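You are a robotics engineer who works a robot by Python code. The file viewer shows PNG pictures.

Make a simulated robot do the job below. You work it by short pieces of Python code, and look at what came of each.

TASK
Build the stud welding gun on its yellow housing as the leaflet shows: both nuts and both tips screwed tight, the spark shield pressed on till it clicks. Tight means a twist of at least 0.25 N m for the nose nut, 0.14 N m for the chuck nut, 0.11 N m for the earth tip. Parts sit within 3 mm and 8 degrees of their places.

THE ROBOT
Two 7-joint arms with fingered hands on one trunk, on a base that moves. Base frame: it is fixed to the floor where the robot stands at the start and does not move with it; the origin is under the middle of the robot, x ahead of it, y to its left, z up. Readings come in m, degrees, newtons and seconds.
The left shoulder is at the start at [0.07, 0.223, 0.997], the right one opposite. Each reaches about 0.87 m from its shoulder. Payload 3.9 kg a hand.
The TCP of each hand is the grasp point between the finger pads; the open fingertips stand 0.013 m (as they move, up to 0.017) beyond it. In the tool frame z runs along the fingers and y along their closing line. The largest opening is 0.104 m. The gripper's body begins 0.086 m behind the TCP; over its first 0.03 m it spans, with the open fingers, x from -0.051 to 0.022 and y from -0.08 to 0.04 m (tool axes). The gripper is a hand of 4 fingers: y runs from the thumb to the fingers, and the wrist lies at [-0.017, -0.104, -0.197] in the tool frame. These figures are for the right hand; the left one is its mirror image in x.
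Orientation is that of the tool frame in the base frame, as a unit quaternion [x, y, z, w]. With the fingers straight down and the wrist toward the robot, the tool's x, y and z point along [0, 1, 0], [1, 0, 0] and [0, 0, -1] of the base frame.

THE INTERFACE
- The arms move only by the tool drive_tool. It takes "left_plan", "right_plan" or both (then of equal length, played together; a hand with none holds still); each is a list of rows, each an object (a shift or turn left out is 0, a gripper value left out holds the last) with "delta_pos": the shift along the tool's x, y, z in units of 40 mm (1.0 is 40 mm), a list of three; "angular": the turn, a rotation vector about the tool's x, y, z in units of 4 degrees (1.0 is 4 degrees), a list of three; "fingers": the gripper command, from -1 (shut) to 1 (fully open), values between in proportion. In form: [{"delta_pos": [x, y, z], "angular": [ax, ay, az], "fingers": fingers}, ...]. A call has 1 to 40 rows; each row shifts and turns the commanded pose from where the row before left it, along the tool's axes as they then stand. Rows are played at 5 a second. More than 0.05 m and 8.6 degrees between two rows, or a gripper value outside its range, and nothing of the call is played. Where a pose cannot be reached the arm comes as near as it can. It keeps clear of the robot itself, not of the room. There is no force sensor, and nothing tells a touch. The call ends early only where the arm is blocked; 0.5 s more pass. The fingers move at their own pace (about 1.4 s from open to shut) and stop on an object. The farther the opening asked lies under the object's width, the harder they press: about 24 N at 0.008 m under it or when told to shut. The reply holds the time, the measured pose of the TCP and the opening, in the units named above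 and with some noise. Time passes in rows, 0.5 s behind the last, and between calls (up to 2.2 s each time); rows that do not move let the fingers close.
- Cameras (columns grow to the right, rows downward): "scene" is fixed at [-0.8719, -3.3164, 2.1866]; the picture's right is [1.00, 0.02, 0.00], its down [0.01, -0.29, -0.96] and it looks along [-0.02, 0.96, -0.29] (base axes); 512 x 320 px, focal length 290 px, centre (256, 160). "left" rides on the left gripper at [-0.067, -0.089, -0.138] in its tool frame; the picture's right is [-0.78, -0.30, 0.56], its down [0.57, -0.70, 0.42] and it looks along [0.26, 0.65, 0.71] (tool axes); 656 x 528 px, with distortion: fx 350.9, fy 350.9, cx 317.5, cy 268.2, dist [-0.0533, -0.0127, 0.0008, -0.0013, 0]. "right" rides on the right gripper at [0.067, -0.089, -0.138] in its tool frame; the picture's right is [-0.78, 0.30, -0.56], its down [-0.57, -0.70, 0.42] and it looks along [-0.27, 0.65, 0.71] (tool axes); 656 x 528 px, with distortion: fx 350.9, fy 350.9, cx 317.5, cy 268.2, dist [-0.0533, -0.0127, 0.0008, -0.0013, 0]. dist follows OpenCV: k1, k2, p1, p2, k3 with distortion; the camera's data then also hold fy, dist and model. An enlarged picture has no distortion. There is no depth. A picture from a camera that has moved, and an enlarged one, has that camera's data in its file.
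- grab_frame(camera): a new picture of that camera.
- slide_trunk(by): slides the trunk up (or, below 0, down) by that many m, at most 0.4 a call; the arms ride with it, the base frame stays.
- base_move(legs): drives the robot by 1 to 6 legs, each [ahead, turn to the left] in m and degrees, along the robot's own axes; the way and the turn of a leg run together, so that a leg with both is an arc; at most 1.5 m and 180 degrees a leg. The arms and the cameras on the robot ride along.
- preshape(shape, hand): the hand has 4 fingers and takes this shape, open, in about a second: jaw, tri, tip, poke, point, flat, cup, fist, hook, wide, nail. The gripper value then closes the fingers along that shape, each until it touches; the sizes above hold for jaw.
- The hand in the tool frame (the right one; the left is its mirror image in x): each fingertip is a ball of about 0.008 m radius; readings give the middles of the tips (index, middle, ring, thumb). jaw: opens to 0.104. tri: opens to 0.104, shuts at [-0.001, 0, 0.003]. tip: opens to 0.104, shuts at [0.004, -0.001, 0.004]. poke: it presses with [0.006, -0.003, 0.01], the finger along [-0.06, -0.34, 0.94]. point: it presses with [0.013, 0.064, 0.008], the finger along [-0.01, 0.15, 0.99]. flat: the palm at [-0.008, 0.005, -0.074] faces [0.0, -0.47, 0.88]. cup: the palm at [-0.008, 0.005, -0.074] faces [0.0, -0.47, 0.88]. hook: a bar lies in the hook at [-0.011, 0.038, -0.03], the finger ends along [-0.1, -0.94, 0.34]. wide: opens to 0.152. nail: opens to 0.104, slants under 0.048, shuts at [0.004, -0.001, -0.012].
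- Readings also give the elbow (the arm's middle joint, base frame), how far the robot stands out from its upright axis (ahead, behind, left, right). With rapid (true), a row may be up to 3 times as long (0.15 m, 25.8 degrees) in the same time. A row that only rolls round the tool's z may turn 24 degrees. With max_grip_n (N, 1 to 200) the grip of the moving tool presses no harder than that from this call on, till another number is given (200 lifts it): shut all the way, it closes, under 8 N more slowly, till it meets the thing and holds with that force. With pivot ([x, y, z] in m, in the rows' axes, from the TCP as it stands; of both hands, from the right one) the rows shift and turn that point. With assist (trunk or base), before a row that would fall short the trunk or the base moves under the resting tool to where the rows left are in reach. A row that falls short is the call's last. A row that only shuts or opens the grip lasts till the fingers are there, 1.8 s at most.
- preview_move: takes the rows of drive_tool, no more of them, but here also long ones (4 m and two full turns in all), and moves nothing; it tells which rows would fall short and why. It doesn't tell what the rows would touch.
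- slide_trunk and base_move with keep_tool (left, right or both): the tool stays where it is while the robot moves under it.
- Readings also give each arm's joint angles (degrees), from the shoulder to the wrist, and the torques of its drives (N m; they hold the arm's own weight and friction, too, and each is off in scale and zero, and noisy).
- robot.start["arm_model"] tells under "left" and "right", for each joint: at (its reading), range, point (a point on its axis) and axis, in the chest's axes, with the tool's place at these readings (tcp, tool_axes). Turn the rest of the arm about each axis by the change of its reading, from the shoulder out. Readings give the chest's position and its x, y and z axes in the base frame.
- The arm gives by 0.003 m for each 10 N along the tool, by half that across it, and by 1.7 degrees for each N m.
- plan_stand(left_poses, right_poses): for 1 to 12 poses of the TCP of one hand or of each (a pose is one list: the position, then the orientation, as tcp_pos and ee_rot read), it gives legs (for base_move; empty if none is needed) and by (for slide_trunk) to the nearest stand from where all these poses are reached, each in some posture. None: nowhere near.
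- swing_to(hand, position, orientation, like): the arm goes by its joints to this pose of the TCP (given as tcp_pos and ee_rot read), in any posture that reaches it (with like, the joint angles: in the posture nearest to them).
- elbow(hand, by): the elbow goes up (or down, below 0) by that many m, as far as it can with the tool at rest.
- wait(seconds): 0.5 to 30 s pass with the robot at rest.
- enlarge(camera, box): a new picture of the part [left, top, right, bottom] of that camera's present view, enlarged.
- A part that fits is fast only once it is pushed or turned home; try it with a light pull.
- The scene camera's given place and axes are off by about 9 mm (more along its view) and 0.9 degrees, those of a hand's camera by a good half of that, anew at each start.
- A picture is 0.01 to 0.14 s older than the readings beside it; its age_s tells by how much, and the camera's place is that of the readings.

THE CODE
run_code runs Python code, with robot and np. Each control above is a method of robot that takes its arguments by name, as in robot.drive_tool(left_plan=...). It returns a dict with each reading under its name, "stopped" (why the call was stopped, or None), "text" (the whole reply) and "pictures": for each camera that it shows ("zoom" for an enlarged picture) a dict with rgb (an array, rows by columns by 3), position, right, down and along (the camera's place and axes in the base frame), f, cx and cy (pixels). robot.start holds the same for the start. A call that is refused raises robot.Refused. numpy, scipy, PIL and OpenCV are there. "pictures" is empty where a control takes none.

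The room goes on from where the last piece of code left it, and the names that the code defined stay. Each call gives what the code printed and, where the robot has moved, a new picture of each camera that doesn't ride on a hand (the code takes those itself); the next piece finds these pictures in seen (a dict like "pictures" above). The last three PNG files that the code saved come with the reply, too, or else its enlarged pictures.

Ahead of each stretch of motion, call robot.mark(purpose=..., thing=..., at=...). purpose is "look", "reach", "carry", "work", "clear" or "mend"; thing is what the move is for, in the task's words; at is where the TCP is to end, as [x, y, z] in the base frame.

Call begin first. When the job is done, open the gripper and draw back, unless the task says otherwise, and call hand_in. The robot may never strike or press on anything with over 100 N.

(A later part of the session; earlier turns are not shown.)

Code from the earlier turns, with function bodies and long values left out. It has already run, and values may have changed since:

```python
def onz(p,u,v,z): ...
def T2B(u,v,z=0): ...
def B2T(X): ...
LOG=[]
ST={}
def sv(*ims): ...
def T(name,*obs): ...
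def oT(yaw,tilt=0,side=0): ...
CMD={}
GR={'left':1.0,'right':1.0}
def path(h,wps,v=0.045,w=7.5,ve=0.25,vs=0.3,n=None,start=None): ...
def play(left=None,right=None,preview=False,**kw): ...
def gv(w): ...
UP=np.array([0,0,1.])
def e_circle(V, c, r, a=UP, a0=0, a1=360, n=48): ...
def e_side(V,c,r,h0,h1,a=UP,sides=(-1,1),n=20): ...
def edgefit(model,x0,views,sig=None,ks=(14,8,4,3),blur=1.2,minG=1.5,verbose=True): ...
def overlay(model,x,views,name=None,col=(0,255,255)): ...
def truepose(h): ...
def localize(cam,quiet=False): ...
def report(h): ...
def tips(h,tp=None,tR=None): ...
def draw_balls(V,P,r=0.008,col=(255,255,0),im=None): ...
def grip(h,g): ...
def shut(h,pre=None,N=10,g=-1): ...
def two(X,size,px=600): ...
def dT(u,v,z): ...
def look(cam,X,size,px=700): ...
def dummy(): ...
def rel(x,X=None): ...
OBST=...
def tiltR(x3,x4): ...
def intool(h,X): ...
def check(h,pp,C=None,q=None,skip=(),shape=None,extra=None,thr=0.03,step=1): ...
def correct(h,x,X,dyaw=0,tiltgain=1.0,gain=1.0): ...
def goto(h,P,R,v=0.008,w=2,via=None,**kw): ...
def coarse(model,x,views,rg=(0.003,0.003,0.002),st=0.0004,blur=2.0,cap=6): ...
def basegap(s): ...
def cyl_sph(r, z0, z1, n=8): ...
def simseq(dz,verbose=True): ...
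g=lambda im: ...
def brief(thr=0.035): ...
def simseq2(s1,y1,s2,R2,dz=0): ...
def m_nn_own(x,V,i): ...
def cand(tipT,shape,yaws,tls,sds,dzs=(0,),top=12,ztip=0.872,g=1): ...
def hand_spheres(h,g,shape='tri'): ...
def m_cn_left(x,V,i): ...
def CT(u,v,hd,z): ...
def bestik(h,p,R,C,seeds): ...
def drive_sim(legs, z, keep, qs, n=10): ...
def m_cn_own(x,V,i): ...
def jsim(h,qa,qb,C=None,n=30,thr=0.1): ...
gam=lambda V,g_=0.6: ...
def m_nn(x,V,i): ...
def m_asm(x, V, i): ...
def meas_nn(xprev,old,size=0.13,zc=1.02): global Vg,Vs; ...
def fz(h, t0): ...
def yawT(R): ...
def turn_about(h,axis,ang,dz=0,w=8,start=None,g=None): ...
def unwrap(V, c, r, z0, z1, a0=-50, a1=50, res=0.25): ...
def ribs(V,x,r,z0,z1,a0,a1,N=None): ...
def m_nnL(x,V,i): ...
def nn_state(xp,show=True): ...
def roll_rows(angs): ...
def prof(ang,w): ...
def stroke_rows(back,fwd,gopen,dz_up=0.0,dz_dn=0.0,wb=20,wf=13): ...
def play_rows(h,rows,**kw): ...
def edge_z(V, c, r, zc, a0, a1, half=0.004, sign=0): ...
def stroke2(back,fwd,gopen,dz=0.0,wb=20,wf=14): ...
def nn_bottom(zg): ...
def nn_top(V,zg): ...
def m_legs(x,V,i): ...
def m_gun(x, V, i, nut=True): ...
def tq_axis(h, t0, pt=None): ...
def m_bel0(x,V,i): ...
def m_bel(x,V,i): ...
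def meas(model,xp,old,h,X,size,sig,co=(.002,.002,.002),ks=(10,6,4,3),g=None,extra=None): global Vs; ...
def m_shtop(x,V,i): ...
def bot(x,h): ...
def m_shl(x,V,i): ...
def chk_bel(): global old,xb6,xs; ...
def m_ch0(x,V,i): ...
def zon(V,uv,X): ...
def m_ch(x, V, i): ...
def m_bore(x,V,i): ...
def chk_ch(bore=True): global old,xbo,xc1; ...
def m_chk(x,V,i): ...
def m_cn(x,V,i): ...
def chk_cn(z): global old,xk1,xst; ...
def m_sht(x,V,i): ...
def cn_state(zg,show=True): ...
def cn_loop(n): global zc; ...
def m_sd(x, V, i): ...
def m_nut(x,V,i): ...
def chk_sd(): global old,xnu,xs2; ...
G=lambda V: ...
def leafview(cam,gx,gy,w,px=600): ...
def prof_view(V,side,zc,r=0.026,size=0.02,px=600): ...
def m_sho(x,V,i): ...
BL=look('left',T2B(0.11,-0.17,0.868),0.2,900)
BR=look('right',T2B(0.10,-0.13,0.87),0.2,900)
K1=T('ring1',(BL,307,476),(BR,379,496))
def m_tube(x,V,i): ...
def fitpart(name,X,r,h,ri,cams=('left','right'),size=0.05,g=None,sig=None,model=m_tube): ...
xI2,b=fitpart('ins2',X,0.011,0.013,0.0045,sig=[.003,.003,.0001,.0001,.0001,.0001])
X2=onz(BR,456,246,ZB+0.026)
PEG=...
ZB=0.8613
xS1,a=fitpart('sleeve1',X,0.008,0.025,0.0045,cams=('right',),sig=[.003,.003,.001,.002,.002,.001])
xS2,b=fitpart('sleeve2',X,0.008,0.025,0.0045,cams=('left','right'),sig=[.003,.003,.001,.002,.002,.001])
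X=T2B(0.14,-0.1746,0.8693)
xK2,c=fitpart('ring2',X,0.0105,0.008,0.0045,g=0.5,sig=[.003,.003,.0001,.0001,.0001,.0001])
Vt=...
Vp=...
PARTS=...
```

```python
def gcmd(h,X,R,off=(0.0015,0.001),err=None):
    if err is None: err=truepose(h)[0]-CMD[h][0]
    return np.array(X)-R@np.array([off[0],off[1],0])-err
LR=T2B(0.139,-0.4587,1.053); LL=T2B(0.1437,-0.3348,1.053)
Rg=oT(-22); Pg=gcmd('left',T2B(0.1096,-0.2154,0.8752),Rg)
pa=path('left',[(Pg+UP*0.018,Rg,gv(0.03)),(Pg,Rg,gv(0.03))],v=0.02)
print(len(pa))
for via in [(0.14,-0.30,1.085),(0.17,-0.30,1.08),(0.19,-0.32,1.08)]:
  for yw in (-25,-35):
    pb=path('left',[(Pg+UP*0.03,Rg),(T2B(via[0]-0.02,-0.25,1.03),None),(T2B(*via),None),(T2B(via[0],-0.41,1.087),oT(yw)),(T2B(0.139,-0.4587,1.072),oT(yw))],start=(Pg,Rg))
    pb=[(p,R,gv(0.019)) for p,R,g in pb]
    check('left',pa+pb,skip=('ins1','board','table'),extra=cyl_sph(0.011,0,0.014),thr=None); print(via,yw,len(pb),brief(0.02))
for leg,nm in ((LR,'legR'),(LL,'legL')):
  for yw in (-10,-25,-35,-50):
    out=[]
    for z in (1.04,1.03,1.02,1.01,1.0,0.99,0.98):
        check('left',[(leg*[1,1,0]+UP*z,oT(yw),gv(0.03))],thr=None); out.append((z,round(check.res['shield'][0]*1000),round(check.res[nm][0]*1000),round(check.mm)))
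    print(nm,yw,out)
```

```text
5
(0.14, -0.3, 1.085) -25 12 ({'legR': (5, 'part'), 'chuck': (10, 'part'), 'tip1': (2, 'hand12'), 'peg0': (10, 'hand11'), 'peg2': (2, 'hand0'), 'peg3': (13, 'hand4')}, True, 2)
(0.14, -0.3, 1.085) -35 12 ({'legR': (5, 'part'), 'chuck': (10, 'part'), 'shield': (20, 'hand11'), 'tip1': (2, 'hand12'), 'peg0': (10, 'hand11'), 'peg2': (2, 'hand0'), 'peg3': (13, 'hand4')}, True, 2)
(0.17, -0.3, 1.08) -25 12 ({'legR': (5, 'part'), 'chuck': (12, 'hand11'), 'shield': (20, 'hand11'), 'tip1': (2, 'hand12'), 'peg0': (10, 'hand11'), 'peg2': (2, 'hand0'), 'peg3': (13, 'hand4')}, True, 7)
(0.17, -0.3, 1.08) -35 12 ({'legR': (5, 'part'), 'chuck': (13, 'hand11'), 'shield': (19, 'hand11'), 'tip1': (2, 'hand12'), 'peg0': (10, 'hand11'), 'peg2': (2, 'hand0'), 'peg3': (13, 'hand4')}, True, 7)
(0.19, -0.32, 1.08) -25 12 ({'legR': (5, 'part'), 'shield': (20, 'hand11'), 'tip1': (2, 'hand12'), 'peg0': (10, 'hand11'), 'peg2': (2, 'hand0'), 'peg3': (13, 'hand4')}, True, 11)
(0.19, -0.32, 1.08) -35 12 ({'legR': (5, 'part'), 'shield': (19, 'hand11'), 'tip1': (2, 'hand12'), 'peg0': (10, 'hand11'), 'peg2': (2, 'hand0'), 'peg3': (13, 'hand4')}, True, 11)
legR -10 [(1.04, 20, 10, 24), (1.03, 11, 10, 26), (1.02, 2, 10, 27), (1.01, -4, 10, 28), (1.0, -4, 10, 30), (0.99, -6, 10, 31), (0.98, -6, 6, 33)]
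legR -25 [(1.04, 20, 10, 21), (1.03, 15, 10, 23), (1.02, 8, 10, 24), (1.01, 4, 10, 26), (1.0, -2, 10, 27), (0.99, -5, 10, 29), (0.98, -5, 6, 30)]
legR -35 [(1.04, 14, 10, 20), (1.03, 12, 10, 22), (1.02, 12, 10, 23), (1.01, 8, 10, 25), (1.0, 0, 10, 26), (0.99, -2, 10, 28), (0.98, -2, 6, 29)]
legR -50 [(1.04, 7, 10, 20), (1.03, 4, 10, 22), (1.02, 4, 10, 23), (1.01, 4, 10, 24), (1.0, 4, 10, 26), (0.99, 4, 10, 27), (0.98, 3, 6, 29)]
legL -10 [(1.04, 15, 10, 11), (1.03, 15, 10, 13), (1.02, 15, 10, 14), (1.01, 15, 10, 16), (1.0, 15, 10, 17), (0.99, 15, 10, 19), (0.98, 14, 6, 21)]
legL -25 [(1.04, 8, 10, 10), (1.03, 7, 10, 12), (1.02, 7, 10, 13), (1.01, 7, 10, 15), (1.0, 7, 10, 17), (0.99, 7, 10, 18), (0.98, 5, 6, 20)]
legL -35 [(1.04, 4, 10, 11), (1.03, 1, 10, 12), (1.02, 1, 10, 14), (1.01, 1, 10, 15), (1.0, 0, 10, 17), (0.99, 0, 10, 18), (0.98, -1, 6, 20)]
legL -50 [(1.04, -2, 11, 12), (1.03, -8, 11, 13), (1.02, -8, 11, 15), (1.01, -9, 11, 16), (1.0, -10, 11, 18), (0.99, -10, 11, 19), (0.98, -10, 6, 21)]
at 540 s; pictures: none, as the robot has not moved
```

```python
robot.mark(purpose='reach',thing='white insulator',at=list(map(float,Pg)))
r=shut('left',pa,N=8)
op=ST['left_opening']
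if 0.014<op<0.023 and not r.get('stopped'):
    OBST.pop('ins1')
    Rp=oT(-33); Pp=gcmd('left',T2B(0.139,-0.4587,1.0715),Rp,err=np.zeros(3))
    pb=path('left',[(Pg+UP*0.03,Rg),(T2B(0.16,-0.25,1.03),None),(T2B(0.19,-0.32,1.08),None),(T2B(0.185,-0.42,1.087),Rp),(Pp+UP*0.008,Rp),(Pp,Rp)],v=0.04)
    robot.mark(purpose='carry',thing='white insulator',at=list(map(float,Pp)))
    play(left=pb); print(ST['left_fingertips'])
dummy()
```

```text
left t 542.7 T [ 0.1079 -0.2197  0.8764] err mm [ 1.3 -1.5  0.9] deg [ 0.06 -0.1   0.08] open 0.0142 q [9.0, 65.8, -71.4, 108.8, -16.7, -31.2, 81.1] elb [-0.16  0.06  1.27]
tips [[-7.5, 9.9, 3.8], [10.8, 16.0, 3.7], [29.8, -7.1, -54.7], [-0.4, -17.8, 3.3]]
left t 545.9 T [ 0.1386 -0.4591  1.0706] err mm [ 1.3  0.1 -0.9] deg [-0.05  0.1  -0.1 ] open 0.0114 q [46.3, 44.9, -79.3, 127.8, 18.0, -69.6, 67.9] elb [ 0.   -0.04  1.28]
[[-0.0075, 0.0099, 0.0038], [0.0108, 0.0147, 0.0035], [0.0307, -0.0036, -0.0639], [-0.0015, -0.0161, 0.0026]]
at 546 s; pictures: scene, n.png
```

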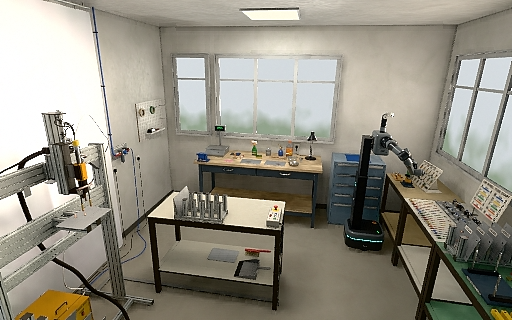

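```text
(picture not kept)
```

```python
Vs=two(LR+UP*0.008,0.06,750); new=report('left')
tp=tips('left'); sv(('a.png',np.hstack([draw_balls(V,tp) for V in Vs])))
```

```text
loc l545.9 67 rms 0.68 [-0.23 -0.53  1.  ] [ 0.092 -0.03   0.086]
loc r545.9 153 rms 0.40 [0.95 0.71 0.02] [0.053 0.039 0.016]
left true-cmd mm [1.8 0.7 0.1] deg [0.01 0.13 0.04]
at 546 s; pictures: a.png
```

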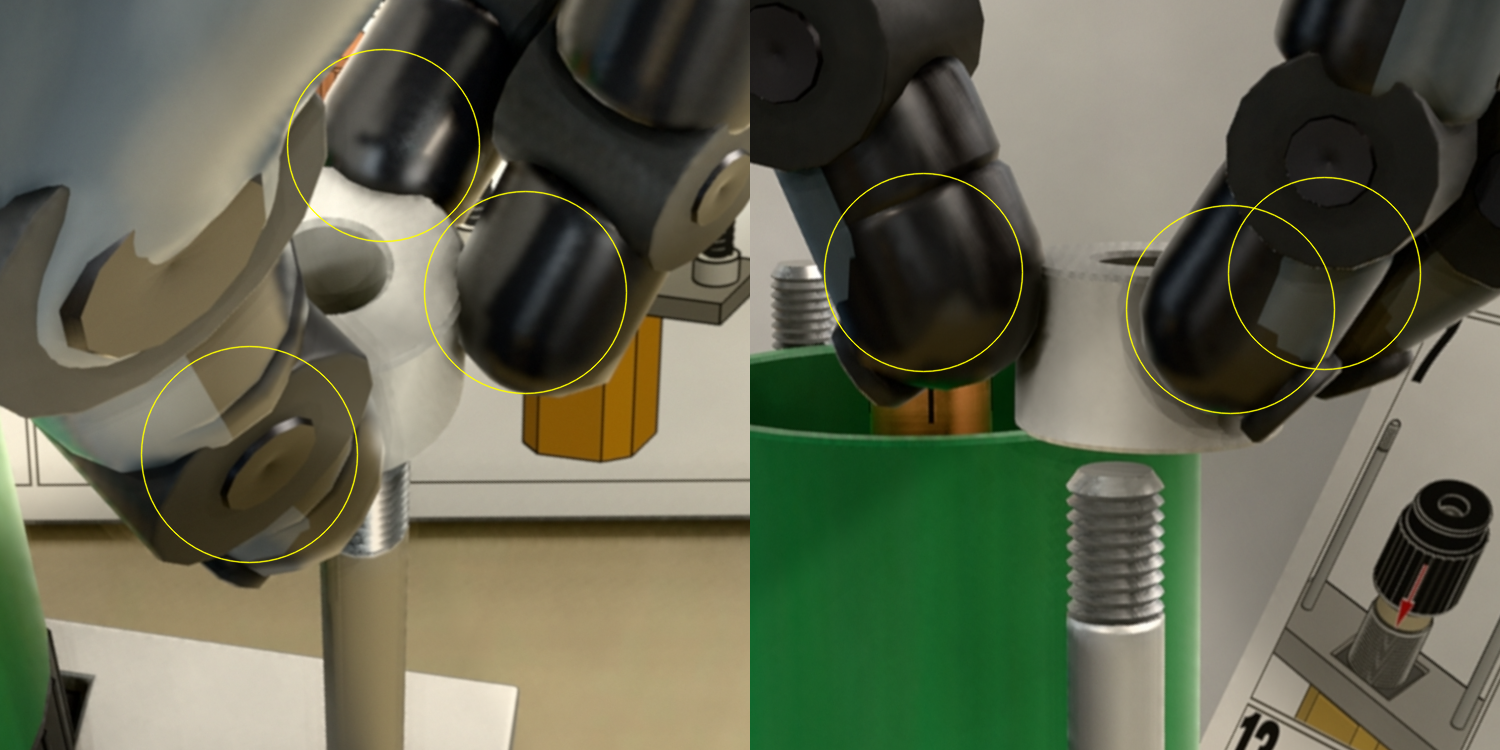

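```python
def m_leg(x,V,i):
    a=tiltR(x[3],x[4])[:,2]; c=x[:3]
    E=e_side(V,c,0.0039,-0.034,-0.014,a,n=16)
    if V['cam']=='right': E+=[e_circle(V,c,0.0028,a,120,240,10)]
    return E
Vl=[look(c,LR-UP*0.017,0.045,600) for c in('left','right')]
xl=coarse(m_leg,np.r_[LR,0,0],Vl,rg=(.002,.002,0)); xl=edgefit(m_leg,xl,Vl,sig=[.002,.002,.002,.01,.01],ks=(8,4,3)); print(B2T(xl[:3]).round(4),np.degrees(xl[3:]).round(2))
sv(('b.png',overlay(m_leg,xl,Vl)))
def m_tubeH(x,V,i):
    a=tiltR(x[3],x[4])[:,2]; c=x[:3]; r,h,ri=x[5:8]; t=c+a*h
    if V['cam']=='left': return [e_circle(V,t,ri,a,-10,220,24),e_circle(V,t,r-0.0002,a,130,150,5),e_circle(V,t,r-0.0002,a,205,220,4),e_circle(V,c+a*0.0003,r,a,35,85,14)]
    return [e_circle(V,c,r-0.0002,a,-80,30,24),e_circle(V,t,ri,a,-130,-20,10)]+e_side(V,c,r,h*0.08,h*0.45,a,sides=(-1,),n=10)+[e_circle(V,t,r-0.0002,a,-165,-120,8)]
Xt=T('top',(Vs[0],337,265),(Vs[1],398,260))
x=np.r_[Xt-UP*0.013,0,0,0.011,0.013,0.0045]
x=edgefit(m_tubeH,x,Vs,sig=[.002,.002,.002,.05,.05,0,0,0],ks=(8,5,3)); rel(x,xl[:3]); print('in tool',(intool('left',x[:3])*1000).round(1))
sv(('a.png',overlay(m_tubeH,x,Vs)))
```

```text
fit inliers 0.66 med px 0.14
[ 0.1386 -0.4578  1.0532] [-0.09 -0.16]
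top [ 0.9476 -0.072   1.0697] T [ 0.143 -0.455  1.07 ] [0.0002 0.0002]
fit inliers 0.43 med px 0.34
part-target T mm [4.  3.2 3. ] tilt [ 1.1 -3. ]
in tool [ 5.2  0.9 15.4]
at 546 s; pictures: b.png, a.png
```

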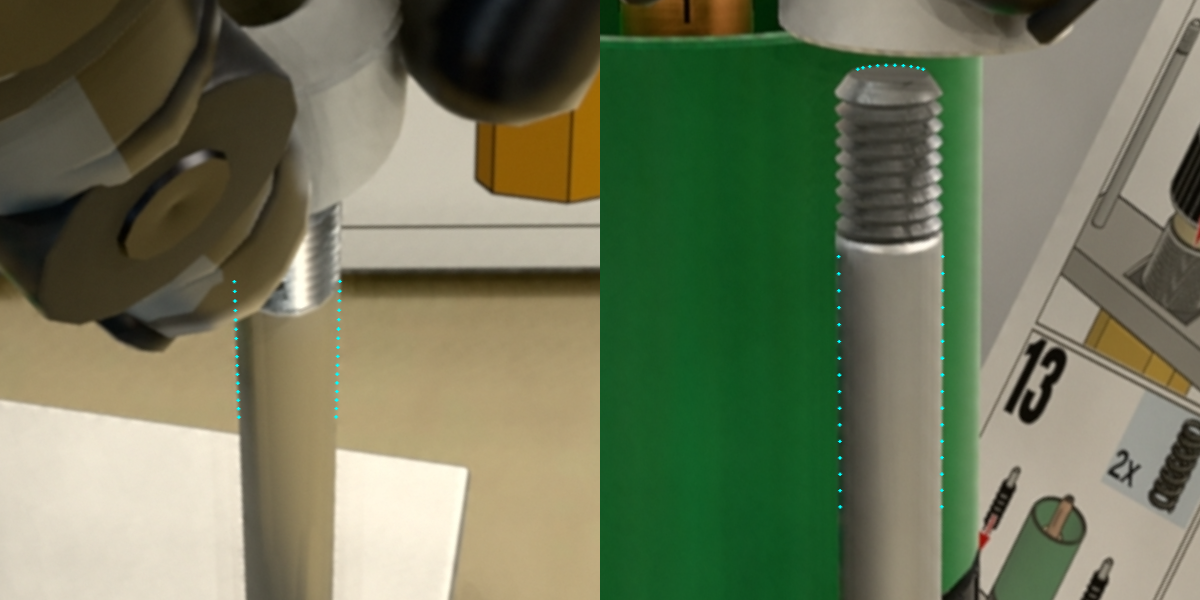

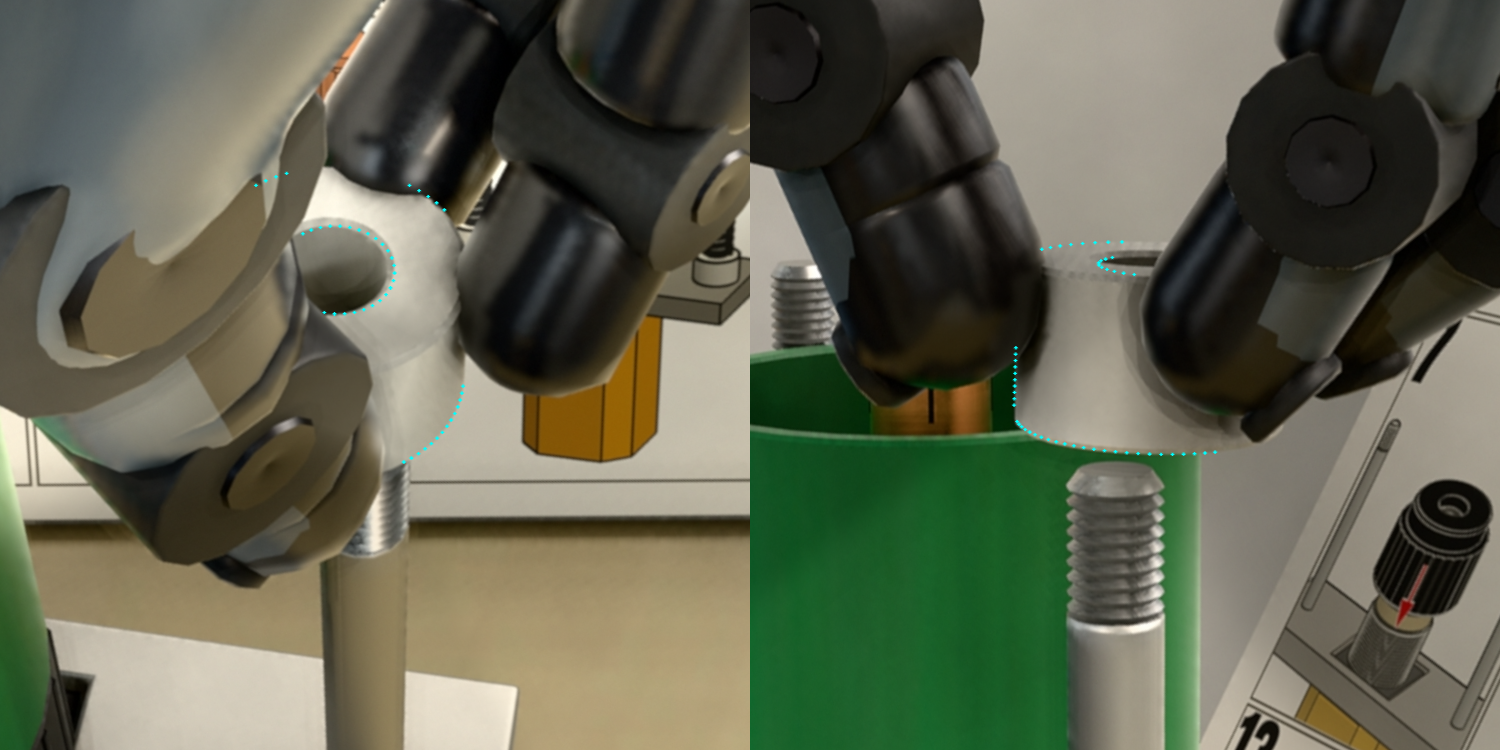

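```python
LR=xl[:3].copy()
P_,R_=correct('left',x,LR+UP*0.0018)
robot.mark(purpose='carry',thing='white insulator',at=list(map(float,P_)))
goto('left',P_,R_); print(ST['left_fingertips']); old=new; dummy()
```

```text
left t 547.0 T [ 0.1338 -0.4622  1.071 ] err mm [ 0.8 -0.5  0.6] deg [-0.01 -0.25  0.06] open 0.0125 q [43.9, 45.6, -79.6, 128.4, 13.3, -66.9, 69.5] elb [-0.   -0.04  1.27]
[[-0.0075, 0.0099, 0.0038], [0.0108, 0.0147, 0.0035], [0.0307, -0.0036, -0.0639], [-0.0001, -0.0159, 0.0015]]
at 547 s; pictures: scene, n.png
```

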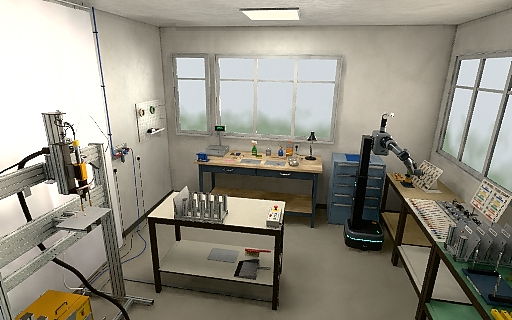

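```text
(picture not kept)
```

```python
def legfit(Vs_or_X,X):
    Vl=[look(c,X-UP*0.017,0.045,600) for c in('left','right')]
    y=edgefit(m_leg,np.r_[X,0,0],Vl,sig=[.002,.002,.0003,.003,.003],ks=(8,4,3),verbose=False); print('leg',B2T(y[:3]).round(4)); return y[:3]
x,new=meas(m_tubeH,x,old,'left',LR+UP*0.008,0.06,[.002,.002,.002,.05,.05,0,0,0],co=(.0015,.0015,.001)); Lx=legfit(None,LR); rel(x,Lx)
```

```text
loc l547.0 53 rms 0.59 [ 0.43 -0.22 -0.04] [0.023 0.043 0.047]
loc r547.0 155 rms 0.37 [ 1.    0.76 -0.01] [0.049 0.036 0.009]
left true-cmd mm [ 1.6  0.  -0.2] deg [ 0.11 -0.22  0.05]
fit inliers 0.55 med px 0.23
part-target T mm [-2.0000e-01 -5.0000e-01  1.0547e+03] tilt [0.5 1.1]
in tool [ 5.3  0.8 15.4]
leg [ 0.1386 -0.4578  1.0532]
part-target T mm [-0.2 -0.5  1.5] tilt [0.5 1.1]
at 547 s; pictures: a.png
```

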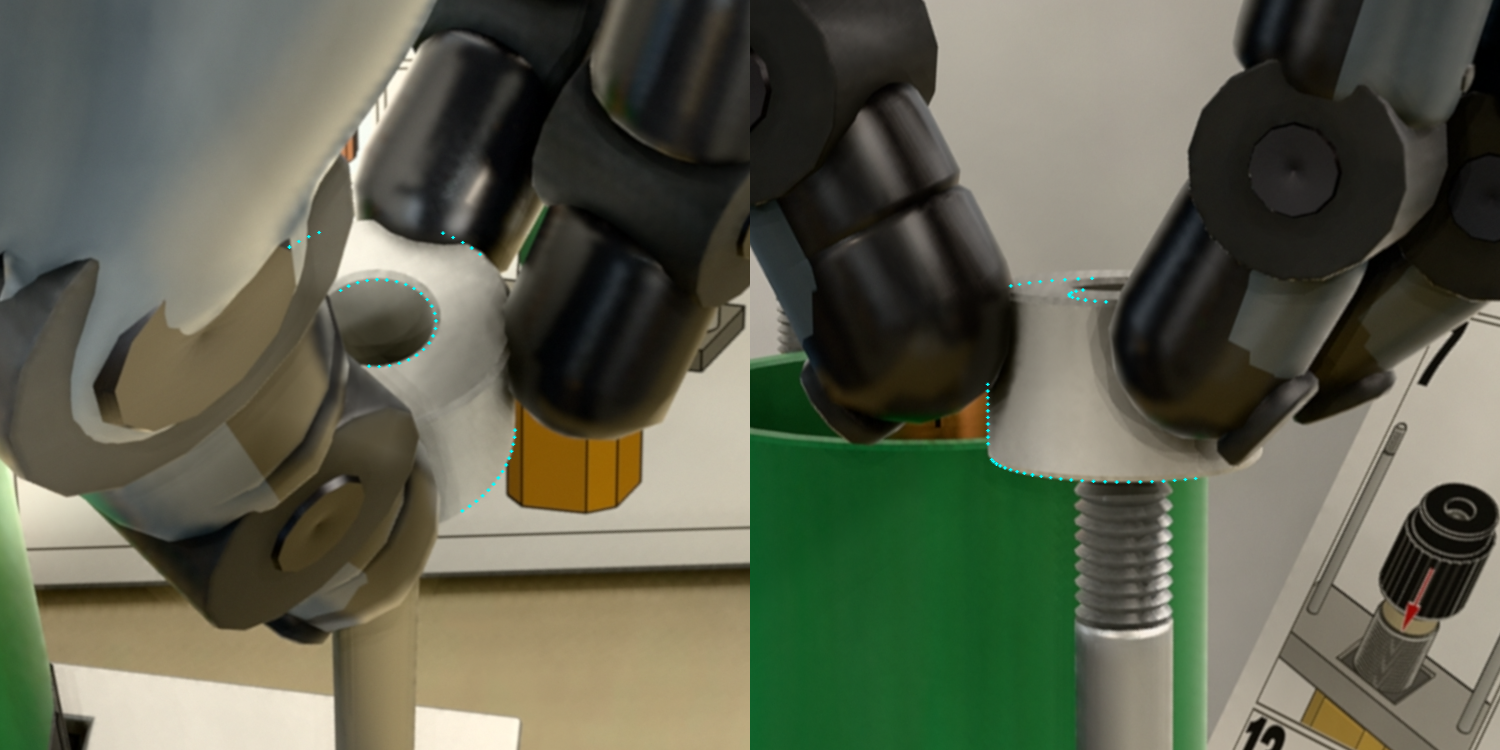

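```python
def thread_on(h,x,X,dz,tg=0.0,v=0.004,thing='part'):
    P_,R_=correct(h,x,np.r_[X[:2],x[2]],tiltgain=tg); e=P_-UP*dz
    robot.mark(purpose='carry',thing=thing,at=list(map(float,e)))
    return play(**{h:path(h,[(P_-UP*0.0006,R_),(e,R_)],v=v,w=2,vs=0.6,ve=0.4)})
t0=np.array(ST['left_joint torques']); old=new
thread_on('left',x,LR,0.008,thing='white insulator'); print(fz('left',t0),ST['left_fingertips']); dummy()
```

```text
left t 548.2 T [ 0.1344 -0.4618  1.0621] err mm [ 1.1 -0.6 -0.3] deg [-0.01 -0.25  0.06] open 0.0125 q [43.3, 45.5, -80.0, 127.5, 12.5, -66.0, 69.4] elb [-0.01 -0.03  1.26]
[-1.1  1.7  1.7] [[-0.0075, 0.0099, 0.0038], [0.0108, 0.0147, 0.0035], [0.0307, -0.0036, -0.0639], [-0.0001, -0.0159, 0.0015]]
at 548 s; pictures: scene, n.png
```

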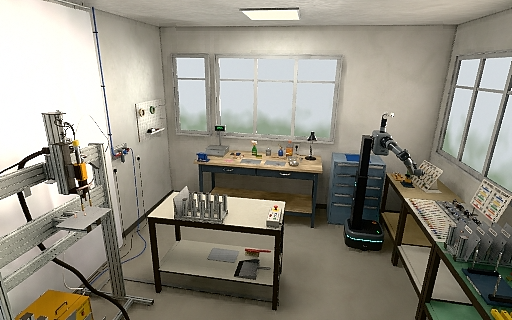

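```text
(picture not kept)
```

```python
x,new=meas(m_tubeH,x,old,'left',LR+UP*0.0,0.06,[.002,.002,.002,.05,.05,0,0,0],co=(.0015,.0015,.002)); Lx=legfit(None,LR); rel(x,Lx)
```

```text
loc l548.2 57 rms 0.66 [ 0.09  0.64 -0.18] [0.051 0.052 0.122]
loc r548.2 153 rms 0.38 [0.93 0.77 0.  ] [0.045 0.032 0.007]
left true-cmd mm [2.3 0.3 0.6] deg [ 0.09 -0.21  0.05]
fit inliers 0.45 med px 0.25
part-target T mm [4.0000e-01 5.0000e-01 1.0479e+03] tilt [-0.4 -0.6]
in tool [ 5.2  0.6 15.1]
leg [ 0.1385 -0.458   1.0532]
part-target T mm [ 0.5  0.6 -5.3] tilt [-0.4 -0.6]
at 548 s; pictures: a.png
```

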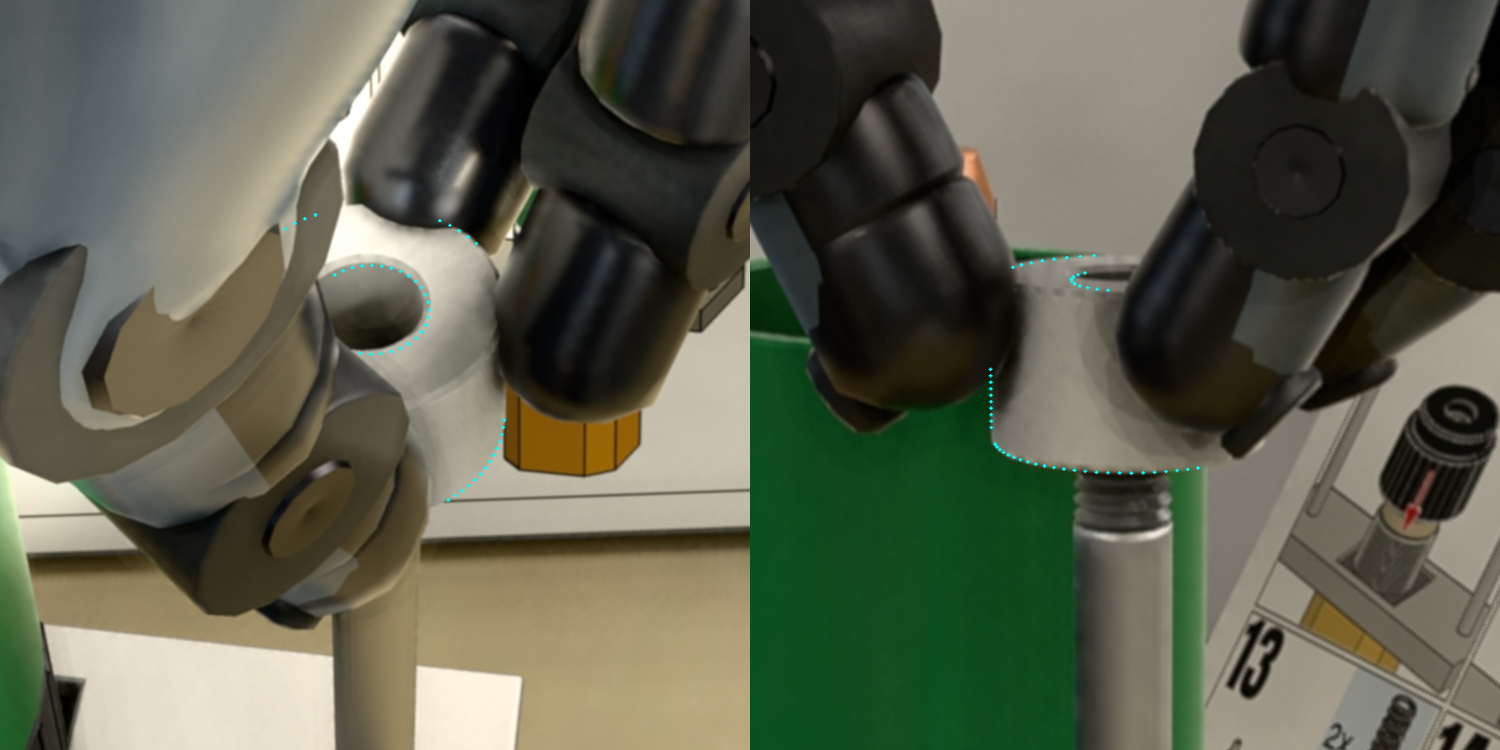

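```python
for l in LOG[-8:]: print(l['time'],B2T(np.array(l['left_tcp_pos'])).round(4),l['left_tcp_pos'])
print(T2B(0.108,-0.215,0.920))
p,R=CMD['left']
for z in (1.03,1.02,1.015,1.01,1.0):
    check('left',[(p*[1,1,0]+UP*z,R,gv(0.03))],thr=None); print(z,brief(0.015))
for yaw in (-25,-35,-45,-55):
    pp=[(gcmd('left',T2B(0.0931,-0.0934,0.8752),oT(yaw),err=np.zeros(3)),oT(yaw),gv(0.028))]; check('left',pp,skip=('ins2','board','table'),thr=None); print(yaw,brief(0.02))
```

```text
534.7 [ 0.1907 -0.2242  1.0409] [1.0313, 0.1487, 1.0409]
536.1 [ 0.1952 -0.2229  1.0412] [1.0359, 0.1493, 1.0412]
537.5 [ 0.1947 -0.2234  1.0412] [1.0354, 0.1489, 1.0412]
540.3 [ 0.1103 -0.2144  0.9186] [0.9534, 0.171, 0.9186]
542.7 [ 0.1079 -0.2197  0.8764] [0.9502, 0.1661, 0.8764]
545.9 [ 0.1386 -0.4591  1.0706] [0.9431, -0.0751, 1.0706]
547.0 [ 0.1338 -0.4622  1.071 ] [0.9379, -0.0774, 1.071]
548.2 [ 0.1344 -0.4618  1.0621] [0.9385, -0.0771, 1.0621]
[0.95103693 0.17075208 0.92      ]
1.03 ({'legR': (10, 'hand4')}, True, 21)
1.02 ({'legR': (10, 'hand4'), 'shield': (9, 'hand9')}, True, 22)
1.015 ({'legR': (10, 'hand4'), 'shield': (7, 'hand9')}, True, 23)
1.01 ({'legR': (10, 'hand4'), 'shield': (6, 'hand8')}, True, 24)
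1.0 ({'legR': (10, 'hand4'), 'cn': (15, 'hand8'), 'shield': (-2, 'hand8')}, True, 25)
-25 ({'cabinet': (16, 'wrist'), 'sl1': (0, 'hand1'), 'tip2': (-1, 'hand4'), 'sp1': (18, 'hand12'), 'peg5': (11, 'hand4'), 'peg6': (-2, 'hand11')}, True, 44)
-35 ({'cabinet': (17, 'wrist'), 'sl1': (3, 'hand1'), 'tip2': (3, 'hand4'), 'sp1': (13, 'hand12'), 'peg5': (11, 'hand4'), 'peg6': (1, 'hand11')}, True, 46)
-45 ({'cabinet': (20, 'wrist'), 'ring1': (20, 'hand0'), 'sl1': (2, 'hand5'), 'tip2': (7, 'hand4'), 'sp1': (8, 'hand12'), 'peg5': (14, 'hand4'), 'peg6': (5, 'hand11')}, True, 47)
-55 ({'ring1': (17, 'hand0'), 'sl1': (1, 'hand5'), 'tip2': (12, 'hand4'), 'sp1': (4, 'hand12'), 'peg5': (17, 'hand4'), 'peg6': (9, 'hand11')}, True, 47)
at 548 s; pictures: none, as the robot has not moved
```

```python
p,R=CMD['left']; e=p*[1,1,0]+UP*1.018+dT(-0.3,-0.4,0)
robot.mark(purpose='carry',thing='white insulator',at=list(map(float,e)))
t0=np.array(ST['left_joint torques'])
play(left=path('left',[(e,R)],v=0.012)); print(fz('left',t0),ST['left_fingertips'])
Rg=oT(-42); Pg=gcmd('left',T2B(0.0931,-0.0934,0.8752),Rg,err=np.array([0.0009,0,0.0015]))
g=gv(0.027)
pa=grip('left',g)
pb=path('left',[(e+UP*0.058,R,g),(T2B(0.185,-0.42,1.085),None,g),(T2B(0.19,-0.31,1.075),None,g),(T2B(0.14,-0.17,1.0),Rg,g),(Pg+UP*0.075,Rg,g),(Pg+UP*0.032,Rg,g)],v=0.045)
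pb=[(a,b,g) for a,b,_ in pb]
check('left',pa+pb,thr=None); print(len(pb),brief(0.02))
```

```text
left t 549.9 T [ 0.1338 -0.461   1.0173] err mm [ 1.   0.5 -0.7] deg [ 0.04 -0.09  0.06] open 0.0121 q [40.2, 43.4, -83.0, 121.3, 7.0, -61.2, 70.7] elb [-0.02 -0.04  1.25]
[ 1.2 -1.4 -1. ] [[-0.0075, 0.0099, 0.0038], [0.0108, 0.0147, 0.0035], [0.0307, -0.0036, -0.0639], [0.0006, -0.0165, 0.0039]]
15 ({'legR': (8, 'hand4'), 'chuck': (17, 'hand11'), 'shield': (9, 'hand9'), 'sl1': (19, 'hand4'), 'tip2': (14, 'hand4')}, True, 12)
at 550 s; pictures: scene
```

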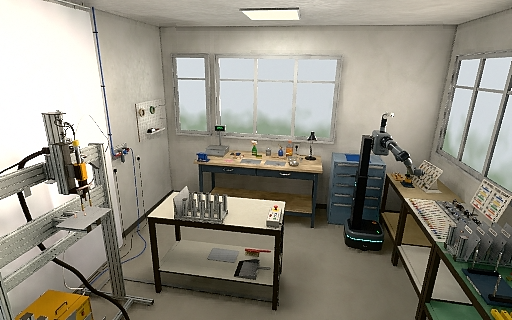

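```python
robot.mark(purpose='clear',thing='white insulator',at=list(map(float,e+UP*0.058)))
play(left=pa+pb[:0])
robot.mark(purpose='reach',thing='second white insulator',at=list(map(float,pb[-1][0])))
play(left=pb); dummy()
```

```text
left t 551.4 T [ 0.1338 -0.461   1.0174] err mm [ 1.   0.6 -0.6] deg [-0.01 -0.25 -0.05] open 0.0267 q [40.2, 43.4, -82.9, 121.3, 7.0, -61.2, 70.7] elb [-0.02 -0.04  1.25]
left t 554.8 T [ 0.0917 -0.0946  0.9071] err mm [ 1.2 -0.8  1.4] deg [ 0.08 -0.22 -0.1 ] open 0.0268 q [0.2, 84.7, -61.0, 109.0, 7.9, -0.8, 45.2] elb [-0.19  0.09  1.36]
at 555 s; pictures: scene, n.png
```

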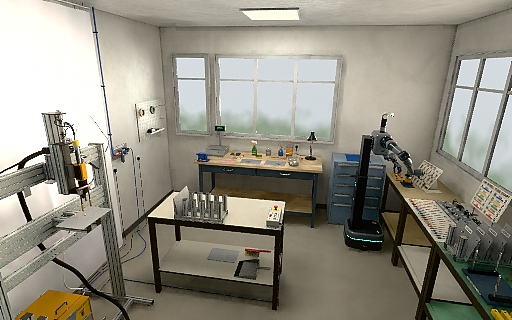

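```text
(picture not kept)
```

```python
localize('left'); localize('right'); new=report('left')
Va=look('right',LR-UP*0.045,0.13,700); Vb=look('left',T2B(0.105,-0.085,0.875),0.14,900)
xI2,b=fitpart('ins2',xI2[:3],0.011,0.013,0.0045,sig=[.003,.003,.001,.0001,.0001,.0001])
sv(('a.png',Va['rgb']),('b.png',Vb['rgb']),('c.png',b))
```

```text
loc l554.8 176 rms 0.45 [1.41 0.95 0.38] [ 0.065 -0.138  0.039]
loc r554.8 150 rms 0.40 [0.98 0.79 0.01] [0.045 0.04  0.001]
left true-cmd mm [ 2.2 -0.7  1.6] deg [ 0.06 -0.24 -0.09]
fit inliers 0.44 med px 0.41
ins2 [ 0.0931 -0.0937  0.8745] [11.06 12.87  4.52]
at 555 s; pictures: a.png, b.png, c.png
```

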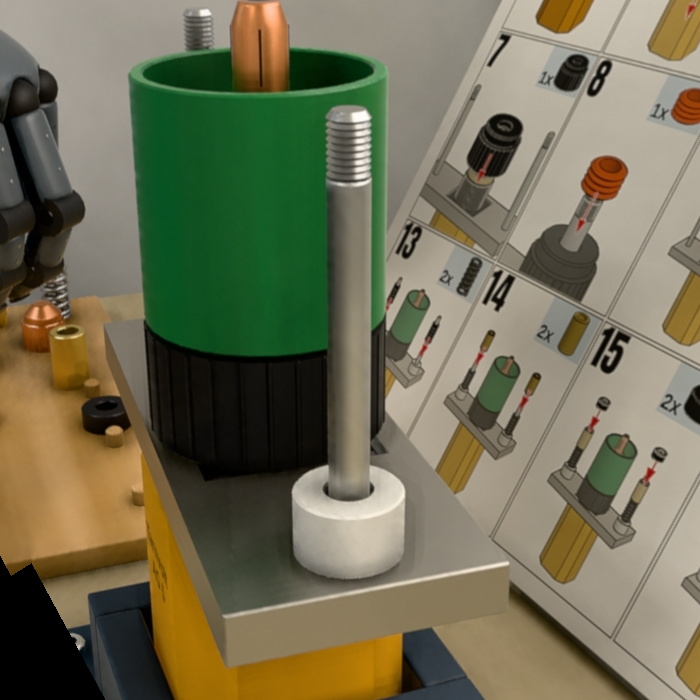

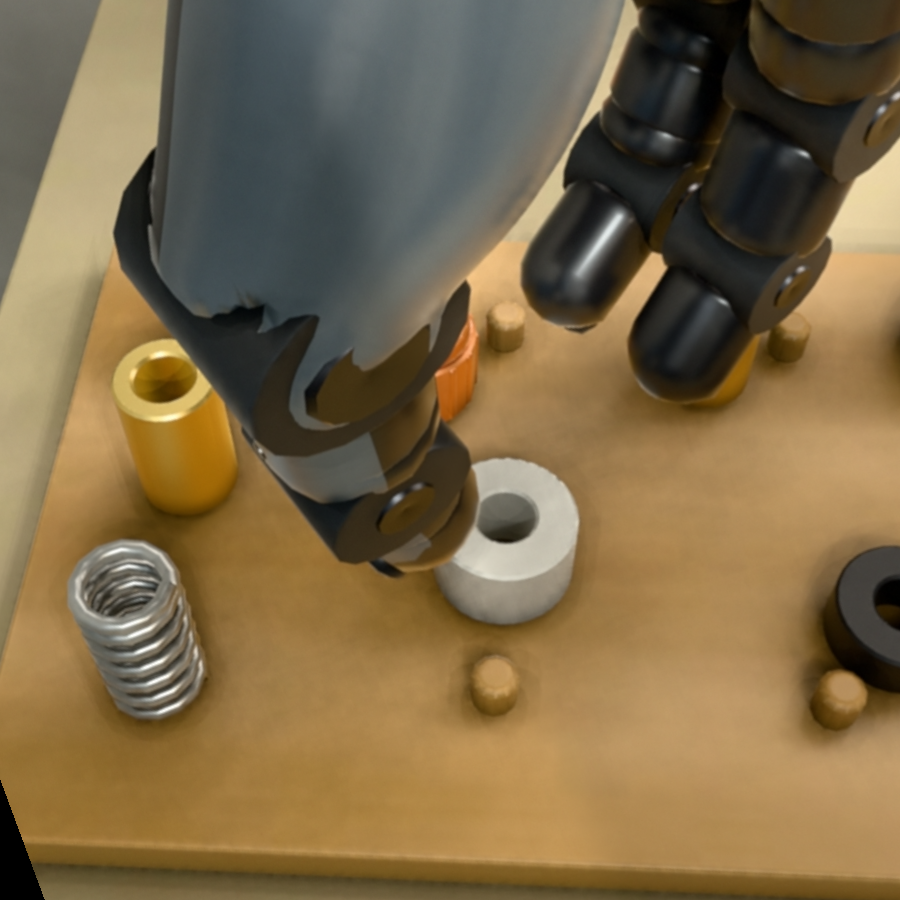

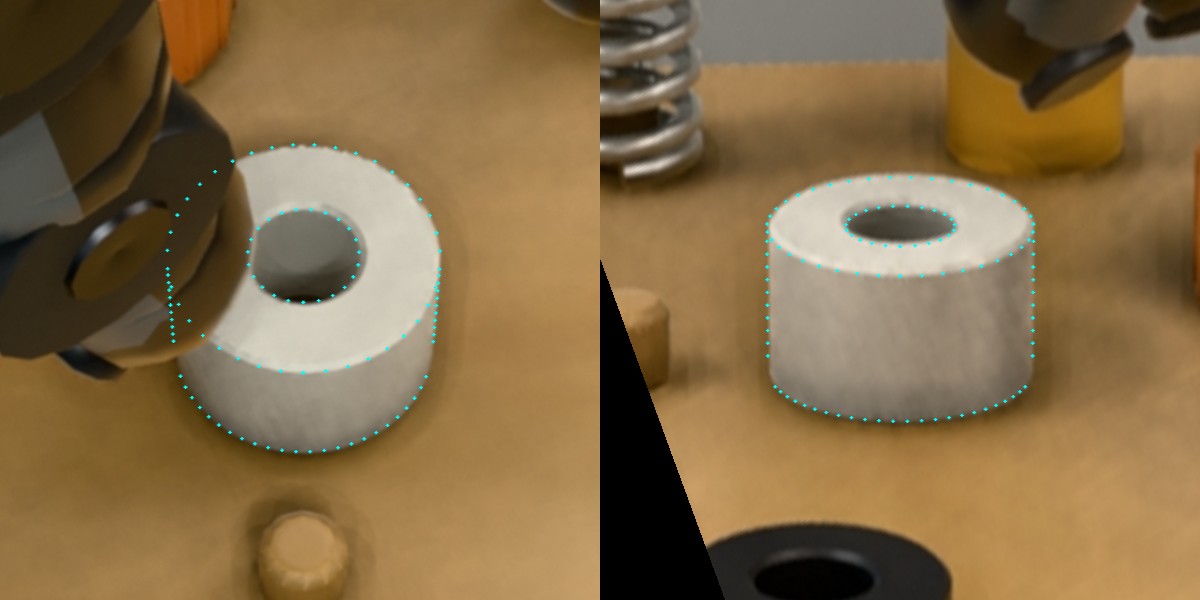

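```python
def m_spr(x,V,i):
    # bottom centre, tilt, r, h
    a=tiltR(x[3],x[4])[:,2]; c=x[:3]; r,h=x[5],x[6]
    return e_side(V,c,r,0.002,h-0.002,a,n=40)+[e_circle(V,c+a*(h-0.0008),r-0.0002,a,110,250,14),e_circle(V,c+a*0.0008,r-0.0002,a,-70,70,14)]
X=T2B(0.0715,-0.0435,ZB); Vs=[look(c,X+UP*0.015,0.045,600) for c in('left','right')]
xP1=edgefit(m_spr,np.r_[X,0,0,0.007,0.030],Vs,sig=[.002,.002,.0003,.02,.02,.001,.002],ks=(10,6,4)); print(B2T(xP1[:3]).round(4),np.degrees(xP1[3:5]).round(1),xP1[5:]*1000)
sv(('a.png',overlay(m_spr,xP1,Vs)))
Pg=gcmd('left',xI2[:3]*[1,1,0]+UP*0.8750,Rg,off=(0.001,0.001))
pa=path('left',[(Pg+UP*0.018,Rg),(Pg,Rg)],v=0.02)
Rp=oT(-14); Pp=gcmd('left',T2B(0.1437,-0.3348,1.0715),Rp,off=(0.001,0.001),err=np.array([0.0018,0.0005,0]))
pb=path('left',[(Pg+UP*0.04,Rg),(T2B(0.13,-0.17,1.0),None),(T2B(0.16,-0.27,1.075),Rp),(Pp+UP*0.008,Rp),(Pp,Rp)],v=0.04,start=(Pg,Rg))
check('left',pa+pb,skip=('ins2','board','table'),thr=None); print(len(pb),brief(0.02))
play(left=pa+pb,preview=True)
```

```text
fit inliers 0.33 med px 0.68
[ 0.0718 -0.0432  0.8611] [-0.6 -0.2] [ 6.57884512 30.13969757]
13 ({'legL': (15, 'hand4'), 'shield': (17, 'hand0'), 'sl1': (4, 'hand5'), 'tip2': (7, 'hand4'), 'sp1': (9, 'hand12'), 'peg5': (15, 'hand4'), 'peg6': (3, 'hand11')}, True, 5)
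17 every row is in reach
left fingertips at the last pose, as now bent (base frame): [[0.982, 0.029, 1.067], [0.991, 0.047, 1.067], [0.971, 0.076, 1.125], [0.946, 0.054, 1.068]]
at 555 s; pictures: scene, a.png
```

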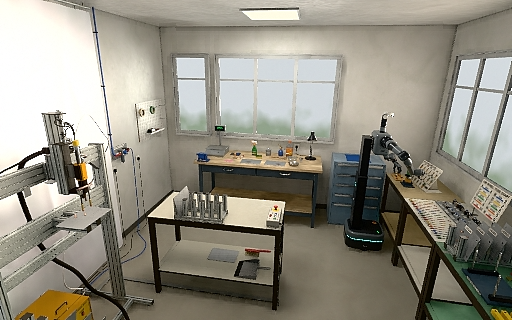

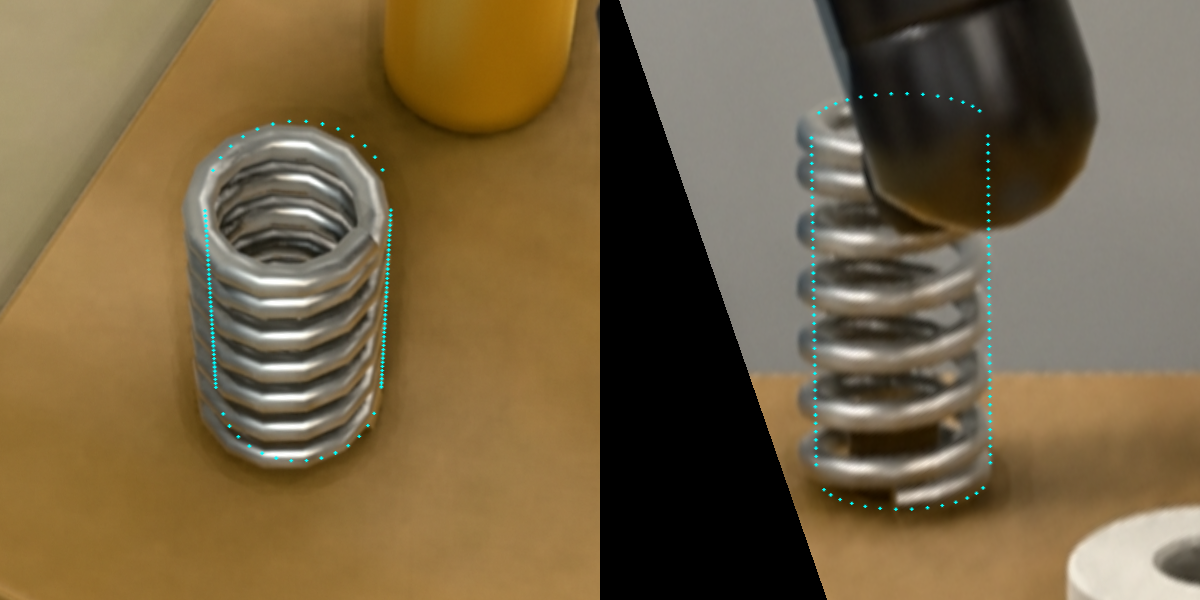

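```python
PARTS['sp1']=(0.0711,-0.0425,0.0072,0.8915); OBST['sp1']=('c',)+PARTS['sp1']
robot.mark(purpose='reach',thing='second white insulator',at=list(map(float,Pg)))
r=shut('left',pa,N=8)
op=ST['left_opening']
if 0.010<op<0.023 and not r.get('stopped'):
    OBST.pop('ins2')
    pb=[(a,b,-1) for a,b,_ in pb]
    robot.mark(purpose='carry',thing='second white insulator',at=list(map(float,Pp)))
    play(left=pb); print(ST['left_fingertips'])
dummy()
```

```text
left t 557.0 T [ 0.0926 -0.0917  0.8736] err mm [3.4 1.1 0.2] deg [ 0.08 -0.22 -0.1 ] open 0.0138 q [0.7, 79.1, -62.3, 102.8, 7.5, 0.4, 43.0] elb [-0.19  0.09  1.33]
tips [[-7.6, 16.0, 3.8], [11.4, 14.4, 4.5], [29.9, -6.3, -55.3], [-0.5, -14.8, 3.1]]
left t 560.1 T [ 0.1436 -0.3347  1.0694] err mm [ 3.1  1.2 -2.1] deg [ 0.1   0.06 -0.26] open 0.0147 q [32.8, 62.8, -71.5, 137.5, 11.8, -71.4, 77.4] elb [-0.07  0.03  1.29]
[[-0.0076, 0.016, 0.0038], [0.0108, 0.0137, 0.0039], [0.03, -0.0052, -0.0642], [0.0002, -0.0139, 0.0022]]
at 560 s; pictures: scene, n.png
```

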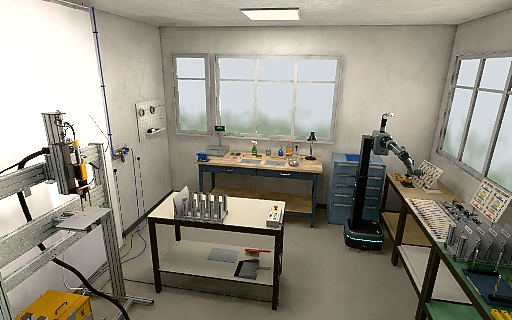

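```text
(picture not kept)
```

```python
Vs=two(LL+UP*0.006,0.06,750); new=report('left')
sv(('a.png',np.hstack([V['rgb'] for V in Vs])))
```

```text
loc l560.1 125 rms 0.80 [ 1.04  0.1  -1.43] [ 0.024 -0.071  0.056]
loc r560.1 152 rms 0.39 [ 0.96  0.8  -0.02] [0.052 0.039 0.008]
left true-cmd mm [ 3.2  1.1 -1.1] deg [ 0.03 -0.01 -0.16]
at 560 s; pictures: a.png
```

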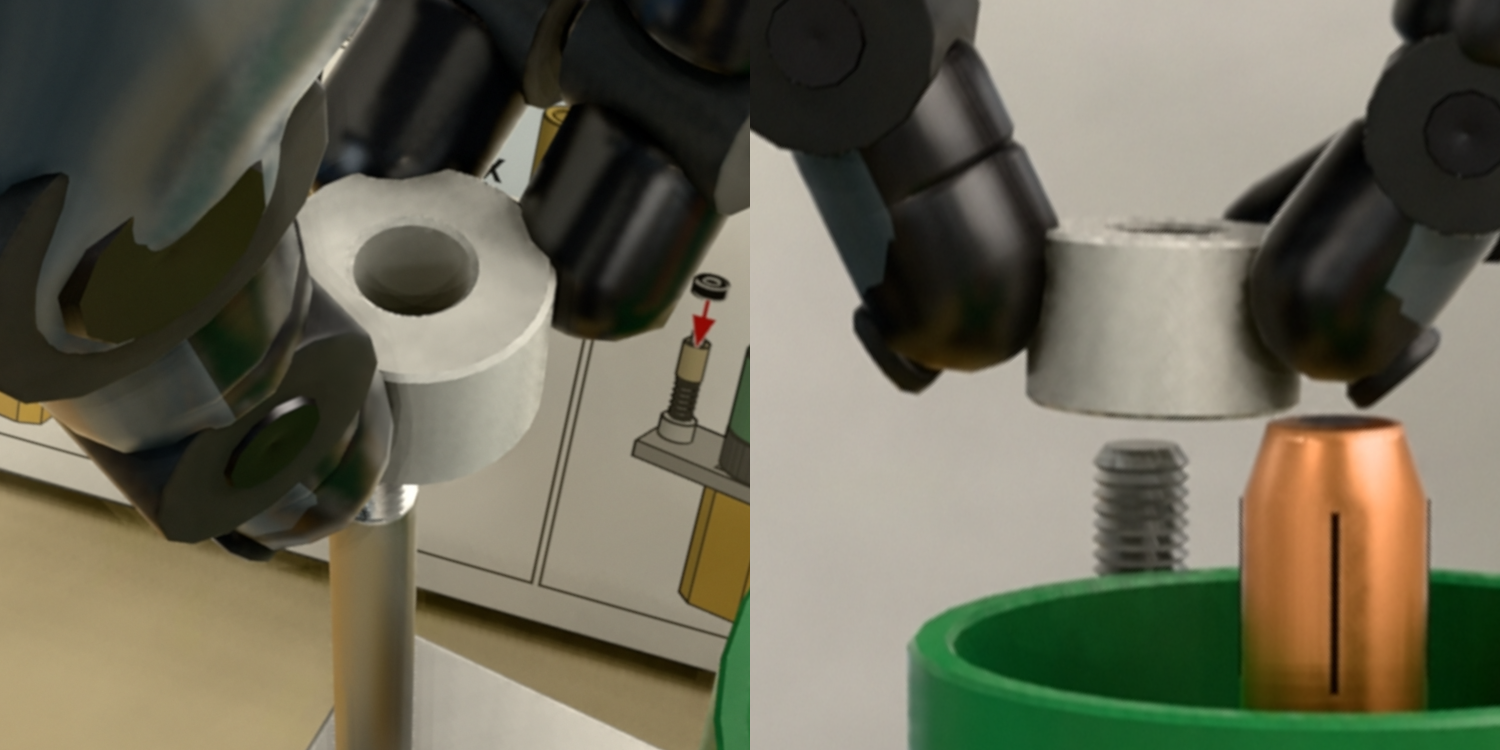

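```python
def m_legL(x,V,i):
    a=tiltR(x[3],x[4])[:,2]; c=x[:3]
    if V['cam']=='right': return e_side(V,c,0.0036,-0.0095,-0.002,a,n=20)+[e_circle(V,c,0.0028,a,120,240,10)]
    return e_side(V,c,0.0039,-0.036,-0.016,a,n=16)
def legfitL(X,show=None):
    Vl=[look(c,X-UP*0.015,0.045,600) for c in('left','right')]
    y=edgefit(m_legL,np.r_[X,0,0],Vl,sig=[.002,.002,.001,.002,.002],ks=(10,6,4,3),verbose=False); print('leg',B2T(y[:3]).round(4))
    if show: sv((show,overlay(m_legL,y,Vl)))
    return y[:3]
LL=legfitL(LL,'b.png')
def m_tubeH2(x,V,i):
    a=tiltR(x[3],x[4])[:,2]; c=x[:3]; r,h,ri=x[5:8]; t=c+a*h
    if V['cam']=='left': return [e_circle(V,t,ri+0.0002,a,0,360,30),e_circle(V,t,r-0.0002,a,-10,85,14),e_circle(V,t,r-0.0002,a,130,160,5),e_circle(V,c+a*0.0003,r,a,0,80,14)]+e_side(V,c,r,h*0.1,h*0.7,a,sides=(1,),n=10)
    return [e_circle(V,c,r-0.0002,a,-80,50,24)]+e_side(V,c,r,h*0.08,h*0.35,a,sides=(-1,),n=10)+[e_circle(V,t,r-0.0002,a,-165,-120,8),e_circle(V,t,r-0.0002,a,170,190,5)]
Xt=T('top',(Vs[0],416,270),(Vs[1],420,229))
x=np.r_[Xt-UP*0.013,0,0,0.011,0.013,0.0045]
x=edgefit(m_tubeH2,x,Vs,sig=[.002,.002,.002,.05,.05,0,0,0],ks=(8,5,3)); rel(x,LL); print('in tool',(intool('left',x[:3])*1000).round(1))
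sv(('a.png',overlay(m_tubeH2,x,Vs)))
```

```text
leg [ 0.1444 -0.3344  1.0526]
top [0.97   0.0441 1.0706] T [ 0.147 -0.337  1.071] [0.0003 0.0003]
fit inliers 0.38 med px 0.43
part-target T mm [ 2.1 -2.5  4.8] tilt [ 0. -0.]
in tool [-1.5  3.1 13.1]
at 560 s; pictures: b.png, a.png
```

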